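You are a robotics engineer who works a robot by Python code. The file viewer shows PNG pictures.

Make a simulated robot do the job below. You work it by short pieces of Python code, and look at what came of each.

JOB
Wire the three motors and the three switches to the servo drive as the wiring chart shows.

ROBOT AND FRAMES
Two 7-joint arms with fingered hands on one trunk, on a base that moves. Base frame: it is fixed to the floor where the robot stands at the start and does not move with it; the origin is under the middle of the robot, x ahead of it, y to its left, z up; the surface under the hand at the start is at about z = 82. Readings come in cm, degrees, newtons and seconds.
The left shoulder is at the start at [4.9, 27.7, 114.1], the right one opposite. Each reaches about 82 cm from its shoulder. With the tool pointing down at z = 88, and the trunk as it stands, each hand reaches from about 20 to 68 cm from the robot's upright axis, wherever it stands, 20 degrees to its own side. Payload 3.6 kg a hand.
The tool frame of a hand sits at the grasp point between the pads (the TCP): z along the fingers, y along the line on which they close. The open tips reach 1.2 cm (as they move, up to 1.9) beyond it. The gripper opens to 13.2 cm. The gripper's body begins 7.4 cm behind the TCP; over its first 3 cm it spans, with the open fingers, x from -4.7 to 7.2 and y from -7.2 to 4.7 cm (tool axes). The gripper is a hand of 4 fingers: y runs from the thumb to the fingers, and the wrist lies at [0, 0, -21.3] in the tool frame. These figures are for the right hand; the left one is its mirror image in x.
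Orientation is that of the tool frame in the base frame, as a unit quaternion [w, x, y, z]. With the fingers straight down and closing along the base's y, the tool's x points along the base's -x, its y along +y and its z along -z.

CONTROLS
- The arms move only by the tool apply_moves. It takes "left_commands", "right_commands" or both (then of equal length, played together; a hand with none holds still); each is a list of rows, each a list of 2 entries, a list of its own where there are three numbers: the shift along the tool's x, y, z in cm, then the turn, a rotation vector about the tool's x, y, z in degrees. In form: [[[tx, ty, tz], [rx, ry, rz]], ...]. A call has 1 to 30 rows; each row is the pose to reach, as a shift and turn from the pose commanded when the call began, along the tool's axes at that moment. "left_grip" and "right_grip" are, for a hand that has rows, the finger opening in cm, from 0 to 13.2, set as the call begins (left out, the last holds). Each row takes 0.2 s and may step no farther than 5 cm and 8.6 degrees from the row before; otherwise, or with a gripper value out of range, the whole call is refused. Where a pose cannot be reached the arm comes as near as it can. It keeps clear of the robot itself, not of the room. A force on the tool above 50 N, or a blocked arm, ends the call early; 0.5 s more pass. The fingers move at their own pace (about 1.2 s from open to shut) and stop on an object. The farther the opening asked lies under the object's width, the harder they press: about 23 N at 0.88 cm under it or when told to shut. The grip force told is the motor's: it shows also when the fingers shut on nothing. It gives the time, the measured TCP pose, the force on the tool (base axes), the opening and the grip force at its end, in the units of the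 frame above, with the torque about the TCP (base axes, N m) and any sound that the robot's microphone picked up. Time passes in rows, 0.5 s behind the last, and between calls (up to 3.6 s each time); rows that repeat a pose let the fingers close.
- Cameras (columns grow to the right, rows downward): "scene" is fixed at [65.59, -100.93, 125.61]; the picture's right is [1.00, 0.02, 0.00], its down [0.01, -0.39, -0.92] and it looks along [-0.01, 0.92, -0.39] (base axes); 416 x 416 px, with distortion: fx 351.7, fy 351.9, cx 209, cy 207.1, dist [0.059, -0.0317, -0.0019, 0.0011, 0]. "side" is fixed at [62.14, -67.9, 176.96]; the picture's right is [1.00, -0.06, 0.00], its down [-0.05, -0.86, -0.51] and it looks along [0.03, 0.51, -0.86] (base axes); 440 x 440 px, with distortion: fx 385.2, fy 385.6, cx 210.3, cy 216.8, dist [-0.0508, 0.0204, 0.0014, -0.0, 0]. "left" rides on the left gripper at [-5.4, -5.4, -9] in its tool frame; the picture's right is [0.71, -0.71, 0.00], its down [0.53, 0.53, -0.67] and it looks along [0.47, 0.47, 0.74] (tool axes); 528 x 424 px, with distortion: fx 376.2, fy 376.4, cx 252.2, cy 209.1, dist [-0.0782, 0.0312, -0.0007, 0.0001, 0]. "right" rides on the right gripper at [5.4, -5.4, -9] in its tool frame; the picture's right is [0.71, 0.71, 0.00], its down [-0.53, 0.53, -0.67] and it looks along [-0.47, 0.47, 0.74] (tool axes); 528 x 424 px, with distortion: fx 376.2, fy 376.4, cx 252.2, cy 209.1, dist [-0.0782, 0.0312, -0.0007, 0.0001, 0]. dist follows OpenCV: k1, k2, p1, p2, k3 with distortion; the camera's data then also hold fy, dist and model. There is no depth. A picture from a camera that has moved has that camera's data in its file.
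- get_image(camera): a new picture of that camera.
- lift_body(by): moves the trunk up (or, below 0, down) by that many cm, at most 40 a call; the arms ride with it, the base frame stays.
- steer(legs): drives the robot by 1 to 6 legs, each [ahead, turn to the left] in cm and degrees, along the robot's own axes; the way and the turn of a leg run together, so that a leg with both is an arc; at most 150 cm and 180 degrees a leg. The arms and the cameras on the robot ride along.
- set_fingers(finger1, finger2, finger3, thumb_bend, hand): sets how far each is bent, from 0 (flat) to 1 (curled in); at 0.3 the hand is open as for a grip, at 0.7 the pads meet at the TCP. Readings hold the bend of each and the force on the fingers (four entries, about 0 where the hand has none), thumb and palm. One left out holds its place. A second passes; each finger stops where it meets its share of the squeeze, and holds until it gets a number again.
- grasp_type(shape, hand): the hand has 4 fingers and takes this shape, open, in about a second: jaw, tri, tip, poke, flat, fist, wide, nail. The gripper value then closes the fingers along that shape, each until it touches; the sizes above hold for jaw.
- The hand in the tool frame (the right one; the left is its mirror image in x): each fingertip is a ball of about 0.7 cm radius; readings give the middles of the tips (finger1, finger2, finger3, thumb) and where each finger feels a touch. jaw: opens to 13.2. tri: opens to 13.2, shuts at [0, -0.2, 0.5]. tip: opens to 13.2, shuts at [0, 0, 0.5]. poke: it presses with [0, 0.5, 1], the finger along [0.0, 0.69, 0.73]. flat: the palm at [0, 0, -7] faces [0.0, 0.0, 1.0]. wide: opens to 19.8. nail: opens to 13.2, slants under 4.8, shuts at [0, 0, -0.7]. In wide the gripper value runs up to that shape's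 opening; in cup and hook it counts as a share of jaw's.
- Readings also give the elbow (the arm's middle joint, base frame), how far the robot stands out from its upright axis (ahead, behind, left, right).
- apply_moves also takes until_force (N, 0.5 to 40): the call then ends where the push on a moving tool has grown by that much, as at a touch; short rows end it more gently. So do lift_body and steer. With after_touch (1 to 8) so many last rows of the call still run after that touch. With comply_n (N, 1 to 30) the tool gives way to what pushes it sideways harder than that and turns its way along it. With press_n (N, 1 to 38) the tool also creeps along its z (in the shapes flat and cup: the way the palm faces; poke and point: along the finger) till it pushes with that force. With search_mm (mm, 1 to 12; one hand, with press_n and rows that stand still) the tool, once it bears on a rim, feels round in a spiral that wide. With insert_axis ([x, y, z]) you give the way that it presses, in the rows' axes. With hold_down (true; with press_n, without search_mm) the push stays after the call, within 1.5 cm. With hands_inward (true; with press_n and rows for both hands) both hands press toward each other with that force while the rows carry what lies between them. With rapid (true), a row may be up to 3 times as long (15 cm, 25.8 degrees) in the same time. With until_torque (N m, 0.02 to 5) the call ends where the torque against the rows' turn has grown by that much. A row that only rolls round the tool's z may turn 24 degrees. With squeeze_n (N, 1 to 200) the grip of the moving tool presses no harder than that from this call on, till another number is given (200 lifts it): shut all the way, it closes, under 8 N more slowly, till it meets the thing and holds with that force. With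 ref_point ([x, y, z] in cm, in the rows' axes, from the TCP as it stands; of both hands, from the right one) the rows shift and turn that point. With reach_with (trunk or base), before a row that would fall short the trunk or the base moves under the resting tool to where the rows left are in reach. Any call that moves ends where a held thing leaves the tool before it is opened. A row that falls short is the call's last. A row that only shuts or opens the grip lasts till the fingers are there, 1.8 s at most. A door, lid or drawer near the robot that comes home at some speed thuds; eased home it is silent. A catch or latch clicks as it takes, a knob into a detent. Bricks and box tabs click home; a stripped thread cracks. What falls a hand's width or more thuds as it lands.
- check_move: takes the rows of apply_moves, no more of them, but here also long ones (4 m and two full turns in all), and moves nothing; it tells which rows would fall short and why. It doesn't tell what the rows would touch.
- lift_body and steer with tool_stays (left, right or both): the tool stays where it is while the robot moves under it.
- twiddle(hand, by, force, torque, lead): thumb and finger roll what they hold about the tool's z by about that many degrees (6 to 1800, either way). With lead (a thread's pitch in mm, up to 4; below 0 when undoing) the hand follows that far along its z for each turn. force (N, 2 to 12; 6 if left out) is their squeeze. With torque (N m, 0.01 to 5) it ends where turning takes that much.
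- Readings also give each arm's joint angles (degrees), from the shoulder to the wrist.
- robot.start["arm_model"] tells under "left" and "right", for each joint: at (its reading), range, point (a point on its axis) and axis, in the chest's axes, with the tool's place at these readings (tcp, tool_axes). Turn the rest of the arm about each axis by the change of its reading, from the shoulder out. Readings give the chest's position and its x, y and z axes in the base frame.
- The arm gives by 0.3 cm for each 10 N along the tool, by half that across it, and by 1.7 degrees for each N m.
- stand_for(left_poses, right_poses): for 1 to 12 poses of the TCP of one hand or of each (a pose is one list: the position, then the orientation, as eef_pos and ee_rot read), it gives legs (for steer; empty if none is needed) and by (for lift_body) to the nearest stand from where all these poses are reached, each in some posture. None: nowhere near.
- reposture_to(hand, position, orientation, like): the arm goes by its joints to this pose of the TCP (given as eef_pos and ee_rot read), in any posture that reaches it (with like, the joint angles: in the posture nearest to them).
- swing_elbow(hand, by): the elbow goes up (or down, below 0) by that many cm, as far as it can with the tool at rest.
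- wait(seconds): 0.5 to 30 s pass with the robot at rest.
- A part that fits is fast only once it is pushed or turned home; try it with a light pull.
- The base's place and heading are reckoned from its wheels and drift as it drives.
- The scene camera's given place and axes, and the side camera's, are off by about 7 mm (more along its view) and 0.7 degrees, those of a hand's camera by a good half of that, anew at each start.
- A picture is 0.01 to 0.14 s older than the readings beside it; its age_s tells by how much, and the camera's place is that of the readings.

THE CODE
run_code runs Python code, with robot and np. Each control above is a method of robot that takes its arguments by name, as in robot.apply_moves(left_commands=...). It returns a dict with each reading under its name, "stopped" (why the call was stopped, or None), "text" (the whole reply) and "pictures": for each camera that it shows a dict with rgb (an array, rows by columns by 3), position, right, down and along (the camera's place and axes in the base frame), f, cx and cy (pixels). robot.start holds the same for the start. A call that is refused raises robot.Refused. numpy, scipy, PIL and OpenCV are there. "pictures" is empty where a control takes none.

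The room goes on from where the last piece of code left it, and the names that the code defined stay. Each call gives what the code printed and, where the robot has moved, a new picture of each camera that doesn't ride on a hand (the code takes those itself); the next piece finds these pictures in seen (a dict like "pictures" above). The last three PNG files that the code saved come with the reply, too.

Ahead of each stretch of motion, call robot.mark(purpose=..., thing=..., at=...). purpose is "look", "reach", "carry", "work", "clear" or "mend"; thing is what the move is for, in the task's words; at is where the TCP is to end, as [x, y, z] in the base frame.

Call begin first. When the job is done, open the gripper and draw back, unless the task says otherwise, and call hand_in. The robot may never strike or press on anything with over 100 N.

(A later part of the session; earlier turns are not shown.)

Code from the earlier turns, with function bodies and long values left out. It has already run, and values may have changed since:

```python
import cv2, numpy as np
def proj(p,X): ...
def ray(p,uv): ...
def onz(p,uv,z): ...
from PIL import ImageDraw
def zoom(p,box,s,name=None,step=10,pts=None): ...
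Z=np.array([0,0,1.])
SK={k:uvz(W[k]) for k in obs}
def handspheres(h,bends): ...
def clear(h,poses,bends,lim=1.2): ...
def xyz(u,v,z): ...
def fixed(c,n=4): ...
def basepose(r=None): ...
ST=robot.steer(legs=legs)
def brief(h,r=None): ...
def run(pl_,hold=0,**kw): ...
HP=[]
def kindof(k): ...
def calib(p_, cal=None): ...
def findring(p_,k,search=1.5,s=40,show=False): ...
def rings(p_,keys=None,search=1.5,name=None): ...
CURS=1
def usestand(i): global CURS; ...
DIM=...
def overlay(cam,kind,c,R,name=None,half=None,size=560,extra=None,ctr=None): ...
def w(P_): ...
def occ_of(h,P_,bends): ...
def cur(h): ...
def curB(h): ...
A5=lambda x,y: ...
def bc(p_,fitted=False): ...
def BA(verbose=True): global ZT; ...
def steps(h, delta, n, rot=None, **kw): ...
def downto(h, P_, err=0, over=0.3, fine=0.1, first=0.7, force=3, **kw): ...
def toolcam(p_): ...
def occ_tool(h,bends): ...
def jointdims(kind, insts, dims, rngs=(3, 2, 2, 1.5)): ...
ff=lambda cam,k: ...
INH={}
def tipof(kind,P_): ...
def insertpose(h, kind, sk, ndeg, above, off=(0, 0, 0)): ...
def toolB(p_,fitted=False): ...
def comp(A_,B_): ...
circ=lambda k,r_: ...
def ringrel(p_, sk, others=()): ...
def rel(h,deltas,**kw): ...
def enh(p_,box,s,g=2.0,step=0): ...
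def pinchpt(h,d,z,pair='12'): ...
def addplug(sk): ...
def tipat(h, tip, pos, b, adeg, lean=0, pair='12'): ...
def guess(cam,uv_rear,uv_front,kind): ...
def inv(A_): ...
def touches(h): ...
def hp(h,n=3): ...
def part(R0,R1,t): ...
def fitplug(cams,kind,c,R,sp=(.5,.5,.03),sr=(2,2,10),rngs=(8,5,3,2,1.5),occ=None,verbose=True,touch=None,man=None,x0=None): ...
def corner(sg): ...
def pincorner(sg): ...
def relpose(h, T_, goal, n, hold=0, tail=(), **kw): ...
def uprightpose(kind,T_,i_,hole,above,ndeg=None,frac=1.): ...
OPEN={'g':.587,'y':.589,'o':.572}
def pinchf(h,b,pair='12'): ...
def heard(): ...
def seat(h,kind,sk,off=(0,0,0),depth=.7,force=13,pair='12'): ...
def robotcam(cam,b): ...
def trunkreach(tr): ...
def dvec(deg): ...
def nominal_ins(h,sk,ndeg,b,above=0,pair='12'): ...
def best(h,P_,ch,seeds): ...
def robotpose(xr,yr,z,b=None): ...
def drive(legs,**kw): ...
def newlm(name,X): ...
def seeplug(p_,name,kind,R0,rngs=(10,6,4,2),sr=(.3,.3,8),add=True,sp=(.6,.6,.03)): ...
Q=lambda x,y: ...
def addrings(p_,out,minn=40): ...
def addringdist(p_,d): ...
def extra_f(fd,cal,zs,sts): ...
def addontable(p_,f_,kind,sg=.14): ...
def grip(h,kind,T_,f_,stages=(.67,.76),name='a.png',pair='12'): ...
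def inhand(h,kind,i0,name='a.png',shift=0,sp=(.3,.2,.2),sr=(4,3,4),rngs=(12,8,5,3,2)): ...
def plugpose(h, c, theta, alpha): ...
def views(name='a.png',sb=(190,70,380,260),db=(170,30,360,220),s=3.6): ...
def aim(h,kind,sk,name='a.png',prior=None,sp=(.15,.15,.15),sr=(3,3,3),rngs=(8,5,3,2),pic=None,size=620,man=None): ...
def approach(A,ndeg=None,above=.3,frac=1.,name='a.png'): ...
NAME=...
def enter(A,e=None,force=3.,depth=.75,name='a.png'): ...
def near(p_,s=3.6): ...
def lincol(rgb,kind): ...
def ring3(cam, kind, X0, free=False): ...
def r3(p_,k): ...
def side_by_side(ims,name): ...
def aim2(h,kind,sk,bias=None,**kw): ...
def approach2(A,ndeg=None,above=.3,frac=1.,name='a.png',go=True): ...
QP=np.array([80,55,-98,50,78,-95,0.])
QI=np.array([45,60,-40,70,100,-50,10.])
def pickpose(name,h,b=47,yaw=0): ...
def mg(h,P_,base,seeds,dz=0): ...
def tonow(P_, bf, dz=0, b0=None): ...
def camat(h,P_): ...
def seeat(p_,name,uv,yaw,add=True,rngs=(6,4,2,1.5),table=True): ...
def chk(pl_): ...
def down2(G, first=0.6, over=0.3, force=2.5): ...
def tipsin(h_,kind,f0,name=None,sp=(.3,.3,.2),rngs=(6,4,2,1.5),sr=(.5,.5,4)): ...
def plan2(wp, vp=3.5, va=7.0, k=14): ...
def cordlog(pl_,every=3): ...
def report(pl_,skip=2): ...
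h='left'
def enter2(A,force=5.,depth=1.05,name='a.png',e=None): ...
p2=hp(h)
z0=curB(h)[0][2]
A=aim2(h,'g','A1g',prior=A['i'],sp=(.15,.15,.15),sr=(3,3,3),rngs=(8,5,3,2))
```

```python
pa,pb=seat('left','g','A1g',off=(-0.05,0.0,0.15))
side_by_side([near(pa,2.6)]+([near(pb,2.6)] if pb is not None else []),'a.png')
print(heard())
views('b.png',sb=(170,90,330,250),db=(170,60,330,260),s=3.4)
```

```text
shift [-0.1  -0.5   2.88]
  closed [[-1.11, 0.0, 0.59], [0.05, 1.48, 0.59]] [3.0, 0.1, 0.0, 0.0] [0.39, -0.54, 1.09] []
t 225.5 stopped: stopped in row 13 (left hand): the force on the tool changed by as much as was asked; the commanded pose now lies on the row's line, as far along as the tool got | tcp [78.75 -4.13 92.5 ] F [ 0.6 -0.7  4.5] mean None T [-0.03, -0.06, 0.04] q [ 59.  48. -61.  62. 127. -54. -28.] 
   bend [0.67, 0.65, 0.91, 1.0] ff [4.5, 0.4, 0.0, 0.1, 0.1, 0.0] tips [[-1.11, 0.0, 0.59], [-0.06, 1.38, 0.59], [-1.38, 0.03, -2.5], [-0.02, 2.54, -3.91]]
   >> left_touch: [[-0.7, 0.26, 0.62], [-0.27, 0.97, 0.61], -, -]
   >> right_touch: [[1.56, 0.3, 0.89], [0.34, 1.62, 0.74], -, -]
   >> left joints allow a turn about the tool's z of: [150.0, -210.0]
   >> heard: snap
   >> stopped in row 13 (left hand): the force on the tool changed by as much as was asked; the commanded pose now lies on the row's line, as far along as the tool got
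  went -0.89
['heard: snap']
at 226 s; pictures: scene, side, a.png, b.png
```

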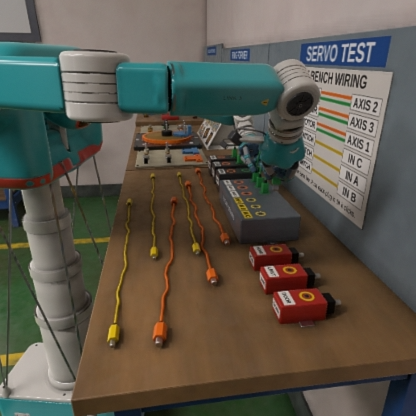

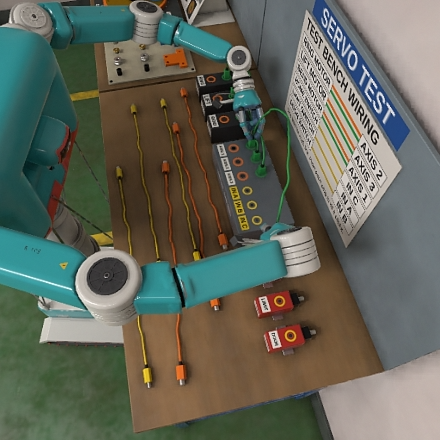

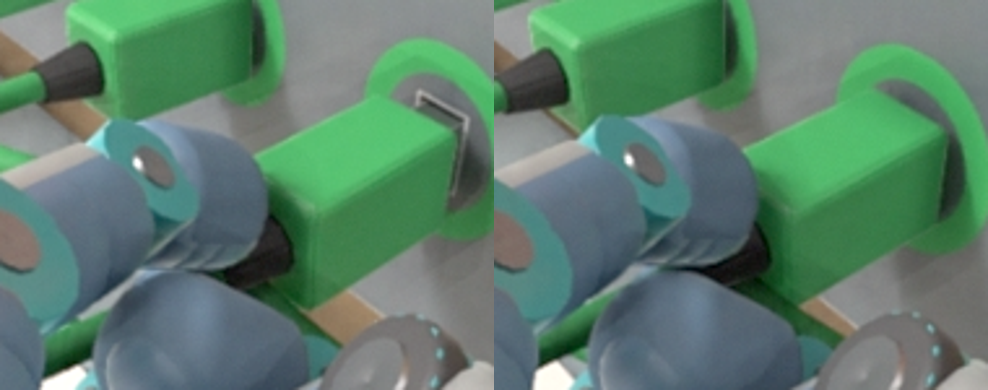

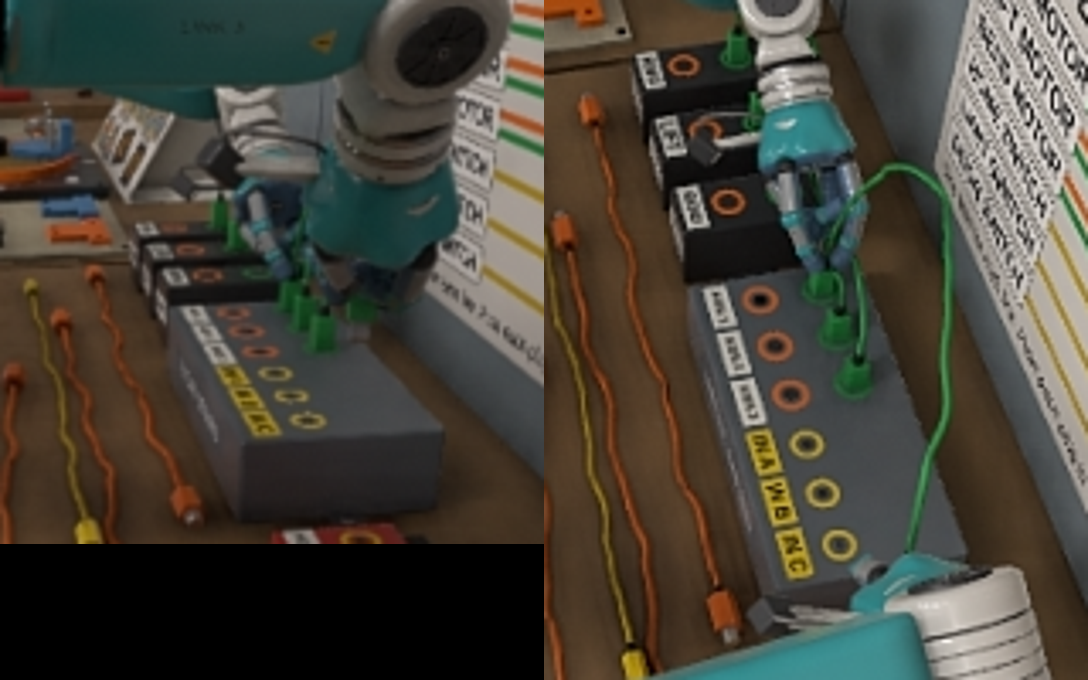

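```python
addplug('A1g')
P_=insertpose('right','g','BENDg',-90,0.)
for bu in (12,13.5,15):
    for bv in (-10,-14):
        print(bu,bv,[(hd,(lambda r_:(round(r_[0]),round(r_[3],1)) if r_ else None)(mg('right',P_,(bu,bv,hd),[QI],8)),round(trunkreach([bu,bv,hd]),1)) for hd in (25,30,35,40)])
for bu in (12,14,16):
  for bv in (-10,):
    for nm,h_,yaw in (('O3L','left',10),('O3R','right',-15)):
        P_=pickpose(nm,h_,yaw=-yaw)
        print(nm,bu,bv,P_[1][:,2].round(2),[(hd,(lambda r_:(round(r_[0]),round(r_[3],1)) if r_ else None)(mg(h_,P_,(bu,bv,hd),[QP],8))) for hd in (-10,0,10,20,30)])
```

```text
12 -10 [(25, (34, np.float64(58.9)), np.float64(28.8)), (30, (49, np.float64(56.6)), np.float64(29.5)), (35, (59, np.float64(54.4)), np.float64(30.1)), (40, (62, np.float64(52.2)), np.float64(30.6))]
12 -14 [(25, None, np.float64(28.8)), (30, (39, np.float64(58.2)), np.float64(29.5)), (35, (52, np.float64(56.0)), np.float64(30.1)), (40, (62, np.float64(53.8)), np.float64(30.6))]
13.5 -10 [(25, (43, np.float64(57.6)), np.float64(30.3)), (30, (56, np.float64(55.3)), np.float64(31.0)), (35, (62, np.float64(53.0)), np.float64(31.6)), (40, (65, np.float64(50.9)), np.float64(32.1))]
13.5 -14 [(25, (29, np.float64(59.3)), np.float64(30.3)), (30, (47, np.float64(57.0)), np.float64(31.0)), (35, (58, np.float64(54.7)), np.float64(31.6)), (40, (65, np.float64(52.5)), np.float64(32.1))]
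15 -10 [(25, (51, np.float64(56.3)), np.float64(31.8)), (30, (61, np.float64(54.0)), np.float64(32.5)), (35, (65, np.float64(51.7)), np.float64(33.1)), (40, (64, np.float64(49.6)), np.float64(33.6))]
15 -14 [(25, (40, np.float64(58.0)), np.float64(31.8)), (30, (54, np.float64(55.7)), np.float64(32.5)), (35, (64, np.float64(53.4)), np.float64(33.1)), (40, (68, np.float64(51.2)), np.float64(33.6))]
O3L 12 -10 [ 0.12  0.67 -0.73] [(-10, (27, np.float64(46.1))), (0, (29, np.float64(50.3))), (10, (30, np.float64(54.8))), (20, (29, np.float64(59.3))), (30, None)]
O3R 12 -10 [ 0.18 -0.66 -0.73] [(-10, (25, np.float64(57.2))), (0, (22, np.float64(53.0))), (10, (21, np.float64(48.7))), (20, (21, np.float64(44.4))), (30, (21, np.float64(40.2)))]
O3L 14 -10 [ 0.12  0.67 -0.73] [(-10, (27, np.float64(44.3))), (0, (28, np.float64(48.6))), (10, (29, np.float64(53.0))), (20, (32, np.float64(57.4))), (30, None)]
O3R 14 -10 [ 0.18 -0.66 -0.73] [(-10, (23, np.float64(55.6))), (0, (21, np.float64(51.4))), (10, (21, np.float64(47.1))), (20, (21, np.float64(42.8))), (30, (20, np.float64(38.7)))]
O3L 16 -10 [ 0.12  0.67 -0.73] [(-10, (26, np.float64(42.6))), (0, (27, np.float64(46.8))), (10, (29, np.float64(51.2))), (20, (30, np.float64(55.6))), (30, (17, np.float64(59.9)))]
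O3R 16 -10 [ 0.18 -0.66 -0.73] [(-10, (22, np.float64(53.9))), (0, (21, np.float64(49.8))), (10, (21, np.float64(45.5))), (20, (20, np.float64(41.3))), (30, (19, np.float64(37.3)))]
at 226 s; pictures: none, as the robot has not moved
```

```python
b0=basepose(); print(b0)
TL=curB('left'); G3L=pickpose('O3L','left',yaw=-10)
park=tonow((G3L[0]+[-7,-2,17],G3L[1]),np.array([14.5,-10.5,-3.])); print(park[0])
WL=[(TL[0]+[-.5,3.2,1.6],TL[1]),(TL[0]+[-5,7,7],TL[1]),(np.array([67,12,103.]),part(TL[1],park[1],.5)),park]
TRn=curB('right'); PRt=plugpose('right',[68.5,-38.5,106],86,-140)
WR=[(TRn[0]+(PRt[0]-TRn[0])*t,part(TRn[1],PRt[1],t)) for t in (.02,.2,.6,1)]
pl=plan2({'left':WL,'right':WR}); report(pl); ok=chk(pl)
for hd in (0,15,31):
    Pn=tonow(PRt,b0,0,b0=np.array([15,-10-(hd+13.7)*.08,hd])); print(hd,Pn[0].round(1),clear('right',[w(Pn)],ST['right_bend'],3))
```

```text
[ 15.52506905  -9.91968257 -13.68617669]
[ 64.47520658  18.89871234 101.46397846]
left rows 20 end q [  94.   67. -101.  120.   74. -104.   19.] err 0.00 margin 11 elbow min z 111 end [ 53.  31. 129.]
   clear {}
right rows 20 end q [ 67.  57. -55.  94.  91. -55.  38.] err 0.00 margin 36 elbow min z 118 end [ 32. -63. 118.]
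   clear {}
every row is in reach
0 [ 72.3 -27.6 105.8] {}
15 [ 74.6 -13.4 105.8] {}
31 [ 72.6   1.8 105.8] {}
at 226 s; pictures: scene, side
```

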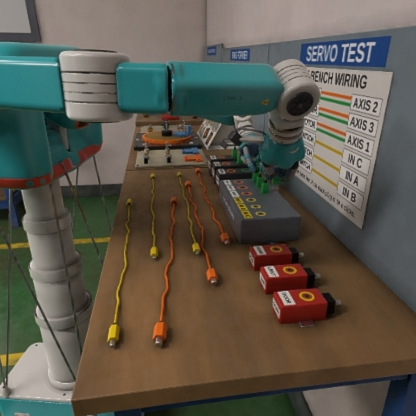

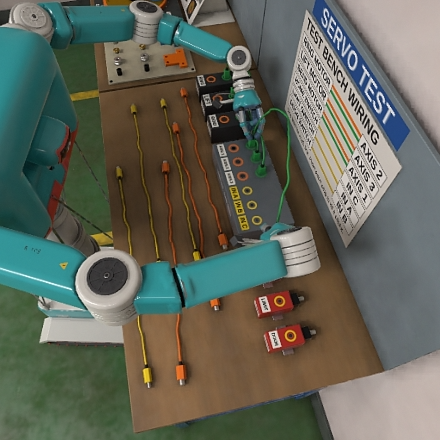

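```python
PRt=plugpose('right',[71,-39.5,106],86,-138)
WR=[(TRn[0]+(PRt[0]-TRn[0])*t,part(TRn[1],PRt[1],t)) for t in (.02,.2,.6,1)]
robot.mark(purpose='clear',thing='green plug in AXIS 1',at=list(map(float,xyz(*park[0]))))
pinchf('left',.572)
pl=plan2({'left':WL,'right':WR}); run(pl); brief('left'); brief('right')
views('b.png',sb=(170,90,330,250),db=(170,60,330,260),s=3.4)
```

```text
t 231.9 stopped: None | tcp [ 64.5   18.82 101.61] F [-0.  -0.2  0.3] mean None T [-0.01, 0.01, 0.0] q [  89.   68.  -94.  120.   72. -108.   17.] 
   bend [0.57, 0.57, 0.91, 1.0] ff [0.0, 0.0, 0.1, 0.1, 0.0, 0.1] tips [[-2.85, -0.06, 0.48], [0.02, 2.81, 0.46], [-1.46, -0.02, -2.54], [0.04, 2.61, -3.89]]
   >> right_touch: [[1.54, 0.37, 0.83], [0.23, 1.58, 0.8], -, -]
   >> left joints allow a turn about the tool's z of: [190.0, -150.0]
   >> right joints allow a turn about the tool's z of: [180.0, -200.0]
t 231.9 stopped: None | tcp [ 69.77 -40.56 105.69] F [ 0.6  1.4 -0.7] mean None T [-0.04, 0.01, 0.01] q [ 82.  59. -77.  85. 111. -44.  24.] 
   bend [0.62, 0.62, 0.92, 1.0] ff [9.1, 9.2, 0.0, 0.0, 0.0, 0.1] tips [[1.85, -0.02, 0.78], [0.02, 1.79, 0.75], [1.45, 0.04, -2.61], [-0.05, 2.61, -3.93]]
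   >> right_touch: [[1.54, 0.37, 0.83], [0.23, 1.58, 0.8], -, -]
   >> left joints allow a turn about the tool's z of: [190.0, -150.0]
   >> right joints allow a turn about the tool's z of: [180.0, -200.0]
at 232 s; pictures: scene, side, b.png
```

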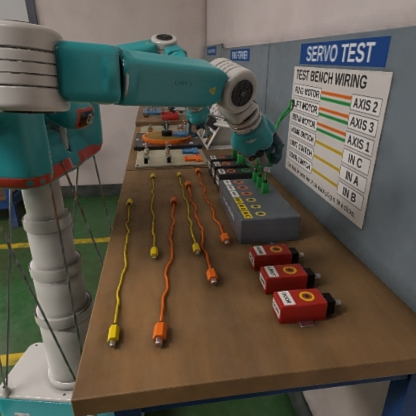

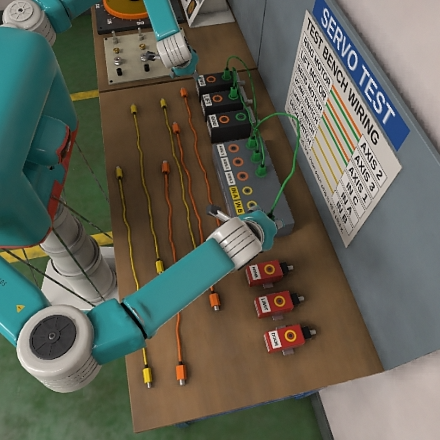

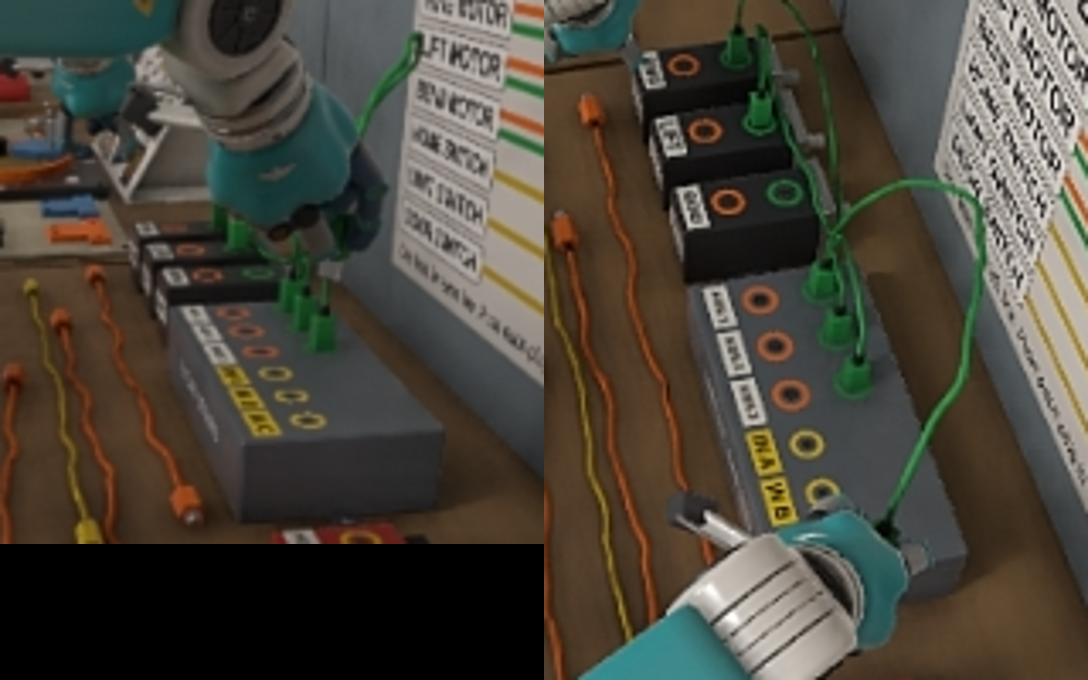

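```python
robot.mark(purpose='carry',thing='last green lead, other plug, to the BEND motor',at=list(map(float,xyz(*insertpose('right','g','BENDg',-90,1.)[0]))))
drive([[-1.5,float(31-basepose()[2])]]); brief('right')
pR=hp('right'); o=rings(pR,['BENDg','BENDo','LIFTo','A1o','RINGo','A2o']); enh(pR,(0,0,528,424),1.4,g=1.6).save('a.png')
views('b.png',sb=(170,70,330,230),db=(170,40,330,240),s=3.4)
```

```text
base [ 15.7 -13.5  30.5] None
t 234.8 stopped: None | tcp [ 76.06   2.44 105.65] F [ 0.6 -0.4 -0.9] mean None T [-0.02, 0.02, 0.02] q [ 82.  59. -77.  85. 111. -44.  25.] 
   bend [0.62, 0.62, 0.92, 1.0] ff [8.8, 8.9, 0.0, 0.0, 0.1, 0.1] tips [[1.85, -0.02, 0.78], [0.02, 1.79, 0.75], [1.45, 0.04, -2.61], [-0.05, 2.61, -3.93]]
   >> right_touch: [[1.49, 0.32, 0.8], [0.29, 1.63, 0.8], -, -]
BENDg [ 0.06 -0.14] n 72 r 1.36 w 0.61 rms 0.013
BENDo [ 0.05 -0.13] n 29 r 1.28 w 0.51 rms 0.021
at 237 s; pictures: scene, side, a.png, b.png
```

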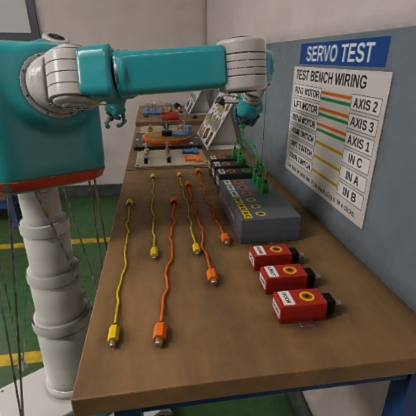

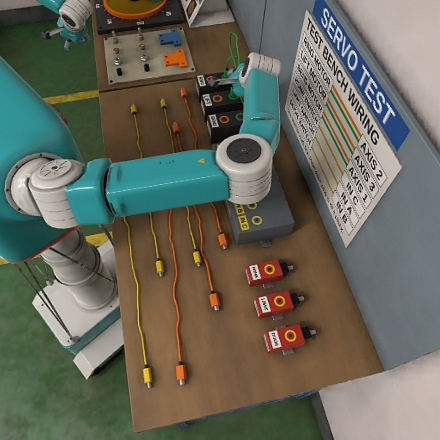

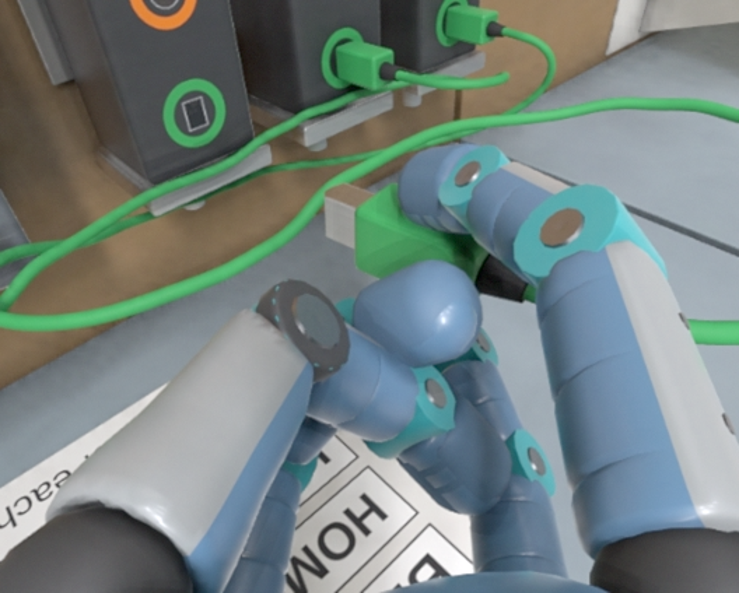

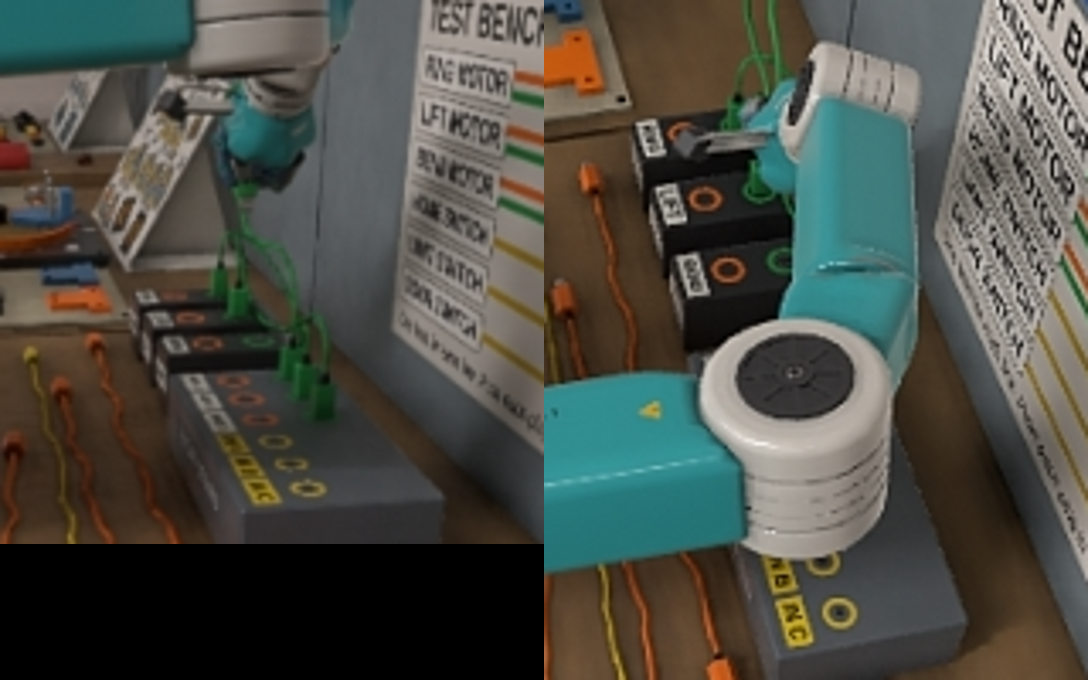

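```python
addrings(pR,o)
sc=fixed('scene',8); cam=bc(pR)
ims=zoom(sc,(225,105,285,185),9,step=10); d=ImageDraw.Draw(ims)
cols=[(255,0,0),(255,255,0),(0,255,255),(255,0,255)]
for (uv,col) in zip([(30,230),(165,193),(236,132),(330,88)],cols):
    r_=ray(cam,[uv])[0]
    for t in np.arange(12,30,2):
        X=cam['position']+t*r_; a,b=proj(sc,X)[0]; a=(a-225+.5)*9; b=(b-105+.5)*9; d.ellipse([a-2,b-2,a+2,b+2],fill=col); d.text((a+3,b-4),str(t),fill=col)
    print(uv,[(int(t),(cam['position']+t*r_).round(1).tolist()) for t in (14,18,22,26)])
ims.save('a.png')
```

```text
(30, 230) [(14, [76.9, -3.3, 100.7]), (18, [79.3, -3.3, 97.4]), (22, [81.6, -3.4, 94.1]), (26, [83.9, -3.4, 90.9])]
(165, 193) [(14, [77.4, 1.1, 101.9]), (18, [79.8, 2.3, 98.9]), (22, [82.3, 3.6, 96.0]), (26, [84.7, 4.8, 93.1])]
(236, 132) [(14, [76.0, 4.1, 102.5]), (18, [78.0, 6.2, 99.8]), (22, [80.0, 8.3, 97.1]), (26, [82.1, 10.4, 94.3])]
(330, 88) [(14, [74.7, 7.0, 104.5]), (18, [76.4, 9.9, 102.3]), (22, [78.0, 12.8, 100.1]), (26, [79.7, 15.7, 97.9])]
at 237 s; pictures: a.png
```

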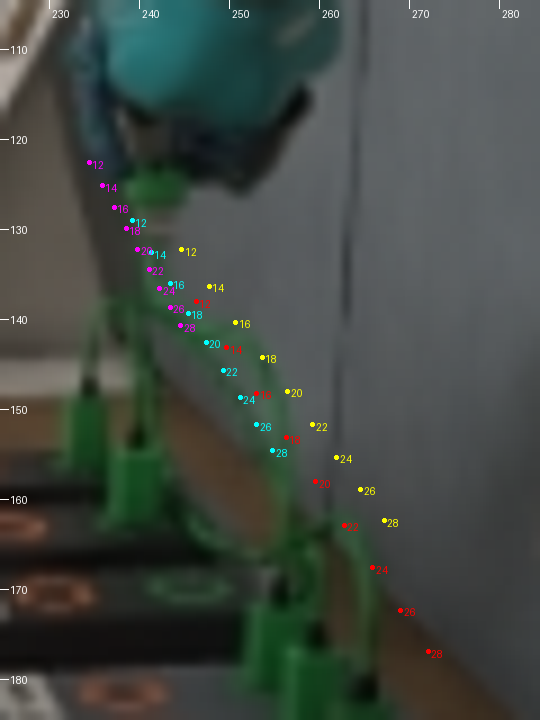

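```python
h='right'
i_=inhand(h,'g',INH[h],name=None,sp=(.15,.15,.15),sr=(3,6,3))
W=[plugpose(h,[74,5.5,101.5],90,-112),plugpose(h,[74.6,6.8,96.3],90,-108),plugpose(h,[78.1,6.9,94.2],90,-93),insertpose(h,'g','BENDg',-90,1.1,off=(0,-.1,0))]
pl=plan2({h:W},vp=2,va=6); report(pl); ok=chk(pl)
```

```text
fit g d [-0.03  0.04  0.05 -1.51 -5.27 -2.46] n [(50, 81)] rms 0.54
  touch in plug frame [[-0.04, -0.88, 0.0], [-0.11, 0.9, -0.03]]
right rows 13 end q [ 61.  43. -65.  66. 112. -36.  -2.] err 0.00 margin 40 elbow min z 112 end [ 63. -35. 112.]
   clear {('palm', 'cordA1g'): -0.94}
every row is in reach
at 237 s; pictures: scene, side
```

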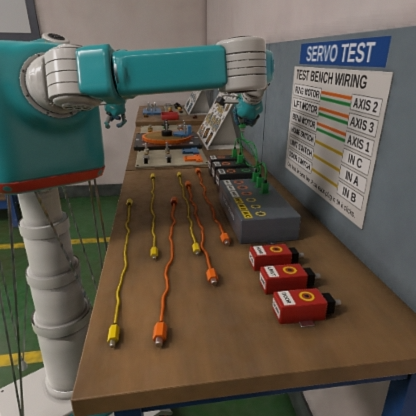

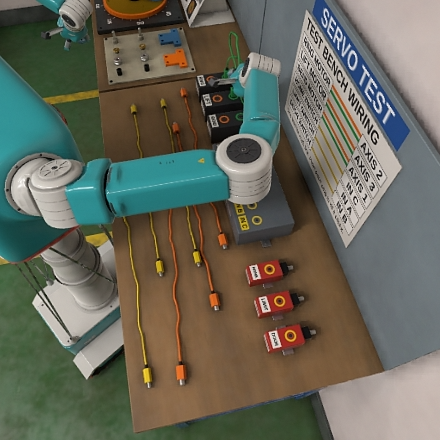

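```python
i_=inhand(h,'g',INH[h],name='a.png',sp=(.15,.15,.15),sr=(3,6,3),rngs=(5,3,2,1.5))
Pf=insertpose(h,'g','BENDg',-90,-.7); print(Pf[1][:,2].round(2))
nm,C_,r_=handspheres(h,ST[h+'_bend']); X=C_@Pf[1].T+Pf[0]
bt=SK['A1g']+[0,0,3.9]; d=np.linalg.norm(X-bt,axis=1)-r_
for i in np.argsort(d)[:5]: print(nm[i],X[i].round(1),round(d[i],2))
print(clear(h,[w(Pf)],ST[h+'_bend'],2.5))
```

```text
fit g d [-0.03 -0.   -0.02 -0.25 -1.69 -1.13] n [(47, 81)] rms 0.40
  touch in plug frame [[0.01, -0.88, 0.01], [-0.1, 0.9, -0.01]]
[ 0.03  0.8  -0.6 ]
palm [79.3 -4.6 93.7] 0.24
palm [77.5 -4.6 93.7] 0.56
palm [79.4 -3.2 92.4] 0.87
palm [77.5 -3.2 92.4] 1.11
palm [80.9 -4.1 94.5] 1.94
{('palm', 'cordA1g'): -0.66, ('wrist', 'cordA1g'): -0.01, ('palm', 'plugA1g'): 0.05, ('wrist', 'cordA2g'): 0.46, ('f3', 'BENDfl'): 1.38, ('f3', 'BEND'): 1.48, ('f2tip', 'BENDfl'): 1.59, ('f1tip', 'BEND'): 1.6, ('f2tip', 'BEND'): 1.68, ('f3', 'plugA1g'): 1.76, ('th', 'BEND'): 1.79, ('th', 'plugA1g'): 2.0, ('f2', 'BENDfl'): 2.1, ('f1', 'BEND'): 2.27, ('f2', 'BEND'): 2.37, ('wrist', 'cordA3g'): 2.39, ('f3', 'cordA1g'): 2.43}
at 237 s; pictures: a.png
```

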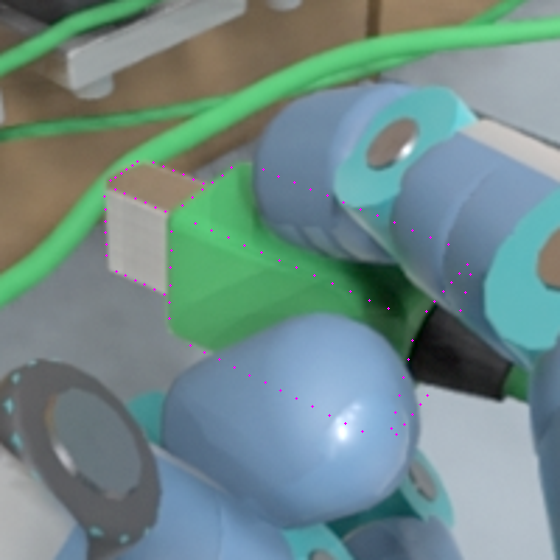

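```python
def plugtip(h,kind,tip,theta,alpha):
    P_=plugpose(h,[0,0,0],theta,alpha); return np.array(tip)-P_[1]@tipof(kind,INH[h]),P_[1]
W=[plugpose(h,[74,5.5,101.5],84,-112),plugpose(h,[74.6,6.8,96.3],84,-108),plugpose(h,[78.1,7,94.2],85,-93),plugtip(h,'g',SK['BENDg']+[0,-.1,1.1],85,-90)]
print(W[-1][1][:,2].round(2))
pl=plan2({h:W},vp=2,va=6); report(pl)
robot.mark(purpose='carry',thing='last green lead, other plug, to the BEND motor',at=list(map(float,xyz(*W[-1][0]))))
run(pl,hold=1); brief(h)
A=aim2(h,'g','BENDg',sr=(4,6,4),sp=(.15,.15,.15),rngs=(10,6,4,3,2,1.5))
enh(A['p'],(0,0,528,424),1.4,g=1.6).save('b.png')
```

```text
[ 0.03  0.75 -0.67]
right rows 12 end q [ 64.  44. -68.  67. 109. -36.   2.] err 0.00 margin 42 elbow min z 113 end [ 64. -34. 113.]
   clear {('palm', 'cordA1g'): -0.47}
t 239.6 stopped: None | tcp [78.7   5.79 92.25] F [ 0.2 -0.2  0.9] mean None T [-0.03, 0.0, -0.03] q [ 68.  45. -77.  67. 117. -32.  -1.] 
   bend [0.62, 0.62, 0.91, 1.0] ff [8.7, 8.7, 0.1, 0.0, 0.1, 0.0] tips [[1.85, -0.02, 0.78], [0.02, 1.79, 0.75], [1.49, -0.06, -2.55], [-0.05, 2.61, -3.93]]
   >> right_touch: [[1.56, 0.33, 0.71], [0.24, 1.46, 0.83], -, -]
   >> right joints allow a turn about the tool's z of: [200.0, -170.0]
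  fit g d [ 0.   -0.05  0.09 -0.09 -2.58  0.02] n [(47, 83)] rms 0.38
  ring BENDg [ 0.1 -0.2  0. ] n 63 r 1.358 rms 0.017
  tip-hole [-0.08 -0.14  1.11] by ring size [-0.05 -0.11  1.07] axis [ 0.005 -0.13  -0.992] n [ 0.001 -0.992  0.13 ] ray [ 0.55  0.56 -0.62]
  touch in plug frame [[-0.09, -0.87, -0.04], [0.05, 0.86, -0.03]]
  ring3 [ 0.05 -0.25  0.06] n 75 rms 0.005
  corrected tip-hole [0.11 0.05 0.89]
at 241 s; pictures: scene, side, a.png, b.png
```

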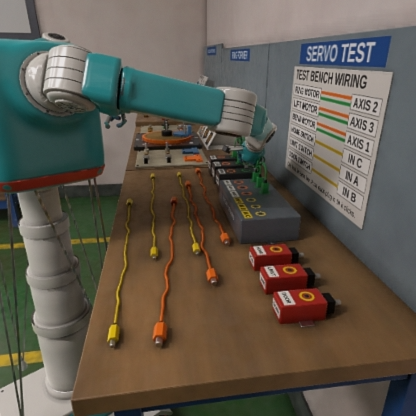

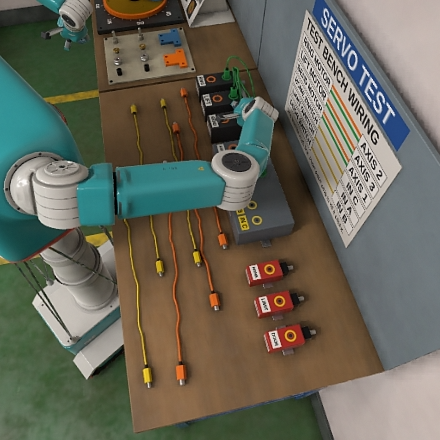

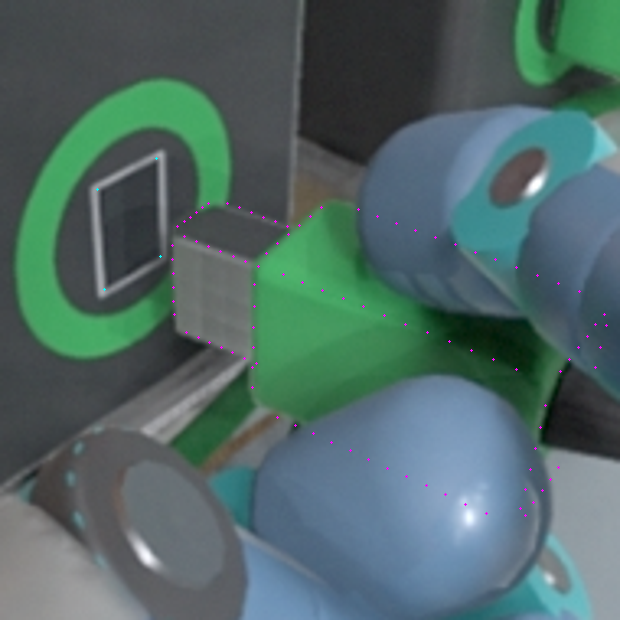

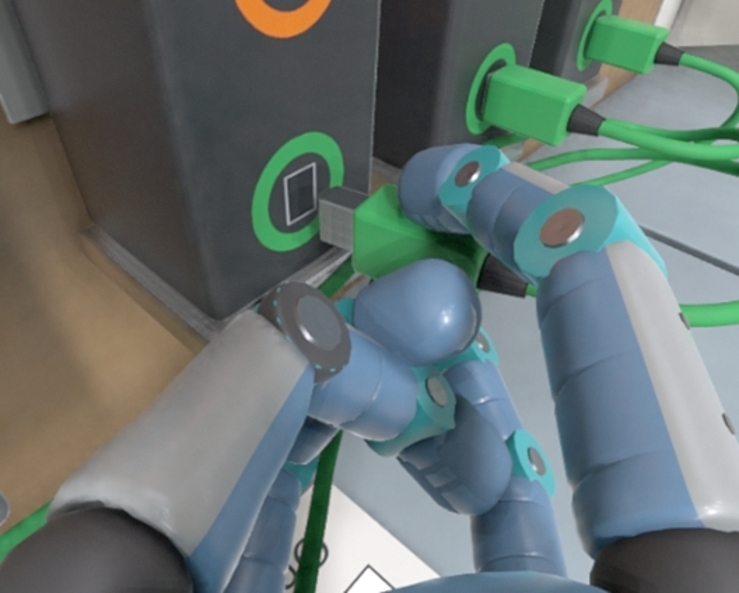

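```python
def approach2(A,ndeg=None,above=.3,frac=1.,name='a.png',go=True):
    h,kind,sk=A['h'],A['kind'],A['sk']; INH[h]=A['i']
    goal=uprightpose(kind,A['T'],A['i'],A['holec'],above,ndeg,frac)
    cl={k:v for k,v in clear(h,[w(goal)],ST[h+'_bend'],.6).items() if sk not in k[1]}; print('  clear',cl,'tool z',goal[1][:,2].round(2))
    if not go or [1 for k,v in cl.items() if v<0 and not k[1].startswith('cord')]: print('  not moved'); return A
    robot.mark(purpose='work',thing='plug into '+NAME[sk],at=list(map(float,xyz(*(goal[0]-[0,0,1.5])))))
    relpose(h,A['T'],goal,4,hold=2); print('  F',ST[h+'_contact_force'],ST['stopped'])
    return aim2(h,kind,sk,sp=(.08,.08,.08),sr=(1.5,2,1.5),rngs=(5,3,2,1.5),name=name)
enh(A['p'],(320,0,500,130),5,g=1.6).save('b.png')
A=approach2(A,-90,frac=.35)
```

```text
clear {('palm', 'cordA1g'): -0.73} tool z [ 0.03  0.78 -0.63]
  F [0.3, 0.1, 0.3] None
  fit g d [ 0.   -0.    0.01  0.35 -0.46 -0.2 ] n [(46, 83)] rms 0.35
  ring BENDg [ 0.09 -0.09  0.  ] n 58 r 1.374 rms 0.026
  tip-hole [-0.27 -0.25  0.58] by ring size [-0.15 -0.11  0.45] axis [-0.003 -0.097 -0.995] n [-0.004 -0.995  0.097] ray [ 0.56  0.6  -0.57]
  touch in plug frame [[0.05, -0.83, -0.06], [-0.06, 0.84, -0.09]]
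  ring3 [-0.06 -0.25  0.15] n 71 rms 0.012
  corrected tip-hole [0.02 0.06 0.29]
at 243 s; pictures: scene, side, b.png, a.png
```

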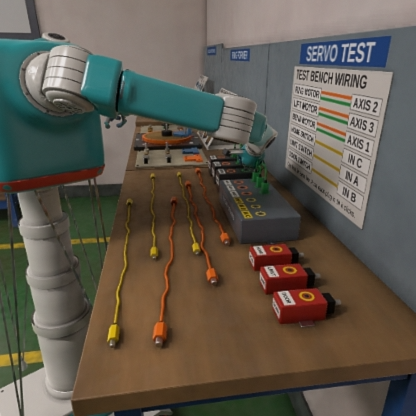

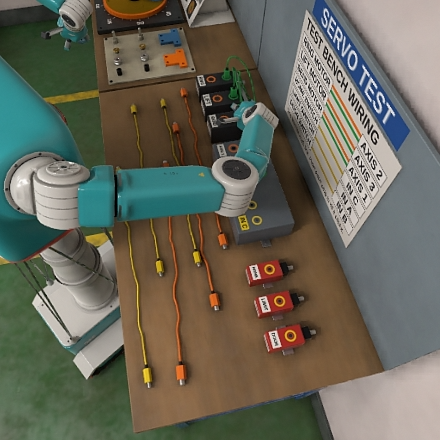

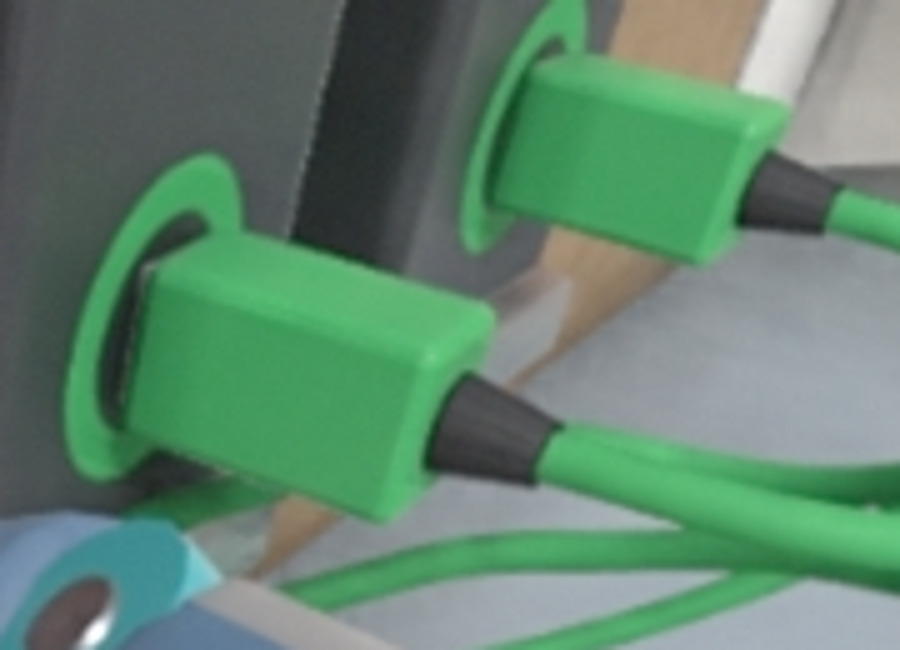

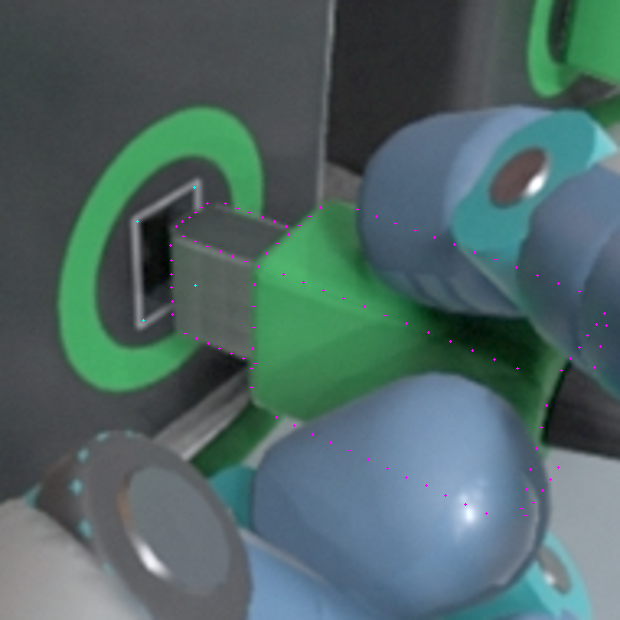

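```python
def enter2(A,force=6.5,depth=.95,name='a.png',e=None,follow=1.):
    h,kind,sk=A['h'],A['kind'],A['sk']; e=A['e'] if e is None else np.array(e); n=int(np.ceil((e[2]+depth)/.1)); z0=A['T'][0][2]
    ax=A['pw'][1][:,0]; sh=follow*2.6*np.array([ax[0],ax[1],0])       # the pinch moves over the hole as the plug rights itself
    rel(h,[np.array([-e[0],-e[1],-.1*i])+sh*np.clip((.1*i-e[2]-.2)/.6,0,1) for i in range(1,n+1)],until_force=force)
    print('  stop',(ST['stopped'] or '')[:20],'of',n,'F',ST[h+'_contact_force'],'ff',ST[h+'_finger forces'][:2],'went',round(curB(h)[0][2]-z0,2),'gap was',round(e[2],2),heard())
    return aim2(h,kind,sk,prior=A['i'],sp=(.15,.12,.12),sr=(3,4,3),rngs=(8,5,3,2),name=name)
Aprev=A
A=enter2(A,force=6)
```

```text
stop stopped in row 13 (r of 13 F [0.1, 0.5, 2.9] ff [8.2, 8.2] went -0.88 gap was 0.29 []
  fit g d [-0.03  0.03 -0.05 -2.04  2.45 -0.52] n [(38, 83)] rms 0.52
  ring BENDg [ 0.28 -0.09  0.  ] n 53 r 1.390 rms 0.020
  tip-hole [-0.36 -0.41 -0.28] by ring size [-0.15 -0.17 -0.46] axis [-0.012 -0.051 -0.999] n [ 0.031 -0.998  0.05 ] ray [ 0.58  0.64 -0.51]
  touch in plug frame [[0.07, -0.88, -0.03], [-0.08, 0.9, -0.01]]
  ring3 [ 0.05 -0.34  0.2 ] n 60 rms 0.004
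  corrected tip-hole [ 0.02  0.01 -0.6 ]
at 251 s; pictures: scene, side, a.png
```

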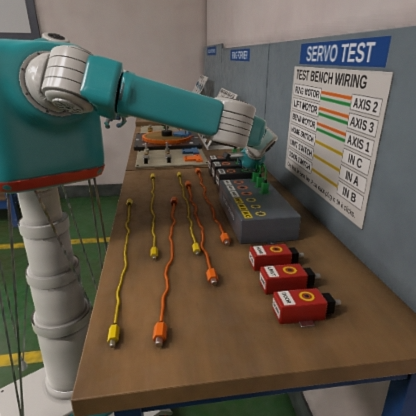

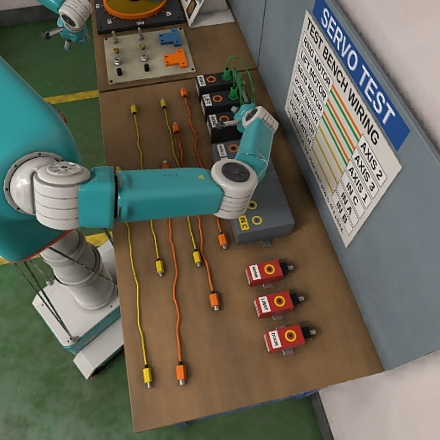

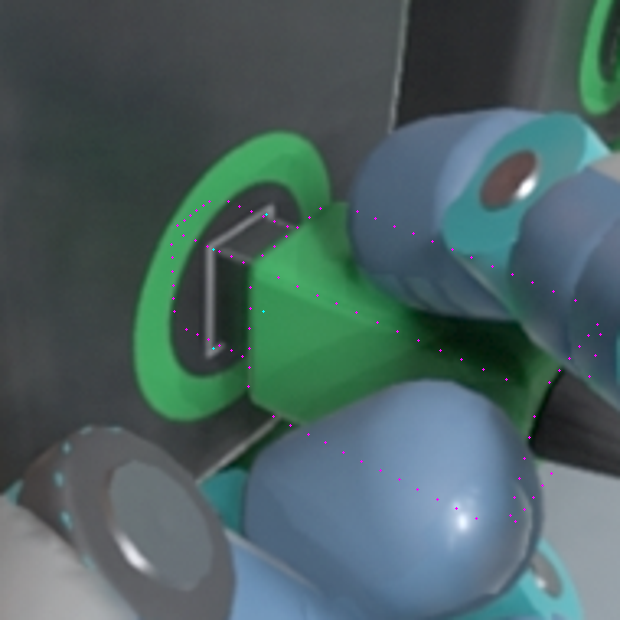

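```python
def seat2(A,force=17,n=16,rb=.95,zc=5.0,close=.74,name='a.png'):
    h,kind,sk=A['h'],A['kind'],A['sk']; depth=float(np.clip(-A['e'][2],.4,.8))
    tgt=A['hole']+[0,0,zc-depth]-(A['T'][0]+A['T'][1]@pinchpt(h,rb,.7)); print('  shift',tgt.round(2))
    pinchf(h,OPEN[kind]); dl=tgt
    rel(h,[dl*[0,0,.2],dl*[.3,.3,.55],dl*[.7,.7,.9],dl])
    pinchf(h,close); print('  closed',ST[h+'_fingertips'][:2],ST[h+'_finger forces'][:4],ST[h+'_mean force'],heard())
    pa=hp(h,1); z0=curB(h)[0][2]; tp=np.array(ST[h+'_fingertips'])
    if np.abs(tp[:2,:2]).max()>1.75: print('  fingers not closed on the boot'); near(pa).save(name); return pa,None
    rel(h,[[0,0,-.15*i] for i in range(1,n+1)],until_force=force)
    print('  stop',(ST['stopped'] or '')[:20],'F',ST[h+'_contact_force'],'ff',ST[h+'_finger forces'][:4],'tips',ST[h+'_fingertips'][:2],'went',round(curB(h)[0][2]-z0,2),heard())
    pb=hp(h,1); side_by_side([near(pa,2.6),near(pb,2.6)],name); return pa,pb
pa,pb=seat2(A)
```

```text
shift [0.12 0.28 2.4 ]
  closed [[1.09, 0.01, 0.63], [0.01, 1.26, 0.61]] [6.3, 3.8, 0.0, 0.0] [-0.9, -0.42, 0.2] []
  stop stopped in row 14 (r F [-3.8, -0.5, 5.4] ff [8.5, 3.9, 0.0, 0.0] tips [[1.24, -0.04, 0.48], [-0.02, 1.26, 0.52]] went -0.68 ['heard: snap']
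at 258 s; pictures: scene, side, a.png
```

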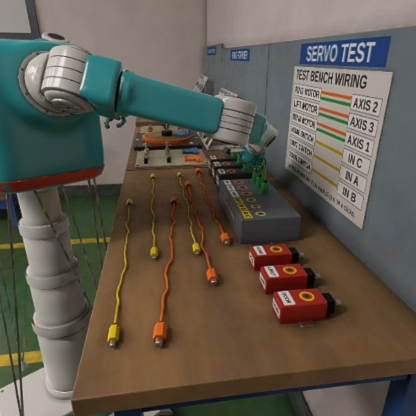

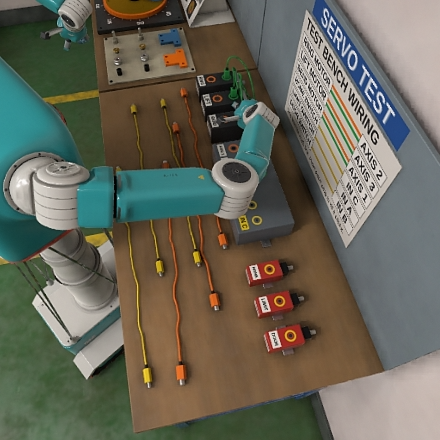

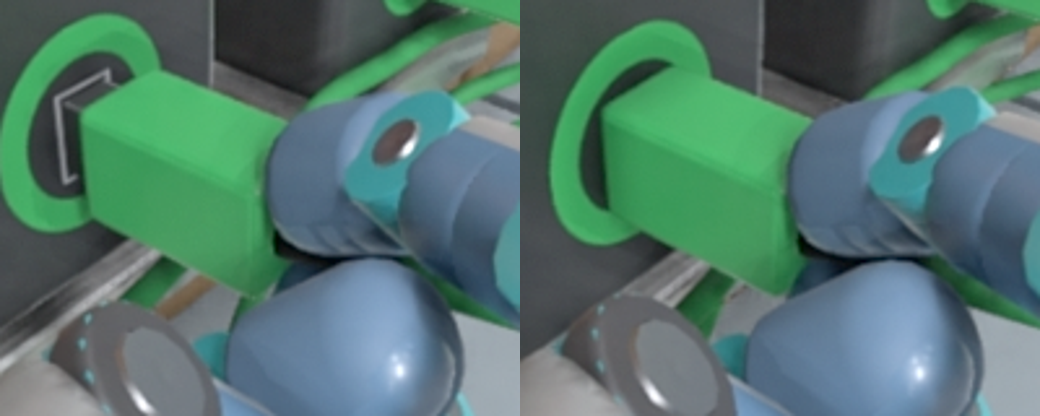

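```python
addplug('BENDg')
def gapof(p_,sk,ndeg=-90,show=True):
    kind=kindof(sk); cam=bc(p_); cs=CURS; usestand(p_['stand']); d=findring(calib(p_),sk,.8); usestand(cs)
    if not d: print(sk,'no ring'); return None
    X0=onz(cam,d['uv'],SK[sk][2])[0]; o_=ring3(cam,kind,X0); X=o_['X'] if o_ and o_['n']>25 else X0
    n=dvec(ndeg); R=np.c_[-Z,np.cross(n,-Z),n]; c=X+[0,0,DIM[kind]['L']/2+.05]
    f_=fitplug([cam],kind,c,R,sp=(.3,.03,.03),sr=(2 if kind=='g' else 30,1.5,1.5),rngs=(6,4,2,1.5),verbose=False,occ=occ_of(p_['hand'],toolB(p_),[.67,.67,.91,1]))
    g=(f_[0]+f_[1][:,0]*DIM[kind]['L']/2-X); print(sk,'ring n',o_['n'] if o_ else 0,'gap',g.round(2),'axis',f_[1][:,0].round(3))
    c2=dict(cam); c2['rgb']=np.clip((cam['rgb']/255.)**.7*255*1.15,0,255).astype(np.uint8)
    return overlay(c2,kind,*f_,size=400)
for i,p_ in enumerate(HP[-45:]): print(len(HP)-45+i,p_['hand'][0],toolB(p_)[0].round(1).tolist() if p_['stand']==CURS else (bc(p_)['position'].round(1).tolist(),),end=' | ')
```

```text
33 r ([81.1, -44.1, 90.7],) | 34 r ([80.6, -46.8, 90.7],) | 35 r ([80.7, -46.9, 90.9],) | 36 r ([67.6, 2.4, 112.2],) | 37 r ([70.9, 17.7, 97.3],) | 38 r ([71.0, 17.8, 96.0],) | 39 r ([71.0, 17.8, 96.0],) | 40 r ([71.0, 17.8, 96.0],) | 41 r ([70.7, 17.6, 95.2],) | 42 r ([70.9, 18.3, 97.4],) | 43 r ([71.0, 18.2, 96.8],) | 44 r ([79.2, -56.5, 94.4],) | 45 r ([79.0, -56.9, 91.0],) | 46 r ([79.1, -56.7, 91.1],) | 47 r ([79.1, -56.9, 91.1],) | 48 r ([71.7, 8.4, 98.1],) | 49 r ([71.4, 7.7, 96.3],) | 50 r ([71.4, 7.7, 95.5],) | 51 r ([71.4, 7.8, 95.5],) | 52 r ([71.5, 8.2, 98.1],) | 53 r ([71.6, 8.2, 97.1],) | 54 r ([69.4, 2.9, 107.3],) | 55 r ([35.8, -41.7, 99.2],) | 56 l ([35.0, 6.7, 99.1],) | 57 r ([35.1, -46.9, 92.7],) | 58 l ([34.3, 1.3, 92.9],) | 59 r ([35.5, -46.9, 91.0],) | 60 l ([34.6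, 1.4, 91.2],) | 61 r ([35.4, -46.9, 90.9],) | 62 l ([34.7, 1.3, 91.2],) | 63 l ([71.1, 4.0, 98.2],) | 64 l ([70.8, 3.7, 97.5],) | 65 l ([70.7, 3.7, 96.9],) | 66 l ([70.7, 3.9, 96.8],) | 67 l ([70.7, 3.8, 96.5],) | 68 l ([70.7, 3.1, 99.4],) | 69 l ([70.7, 3.0, 98.3],) | 70 r [76.1, 2.5, 105.7] | 71 r [76.0, 2.4, 105.6] | 72 r [76.0, 2.4, 105.6] | 73 r [78.7, 5.7, 92.2] | 74 r [78.5, 5.7, 91.6] | 75 r [78.6, 5.3, 90.7] | 76 r [78.7, 5.7, 93.1] | 77 r [78.6, 5.6, 92.4] |
at 258 s; pictures: none, as the robot has not moved
```

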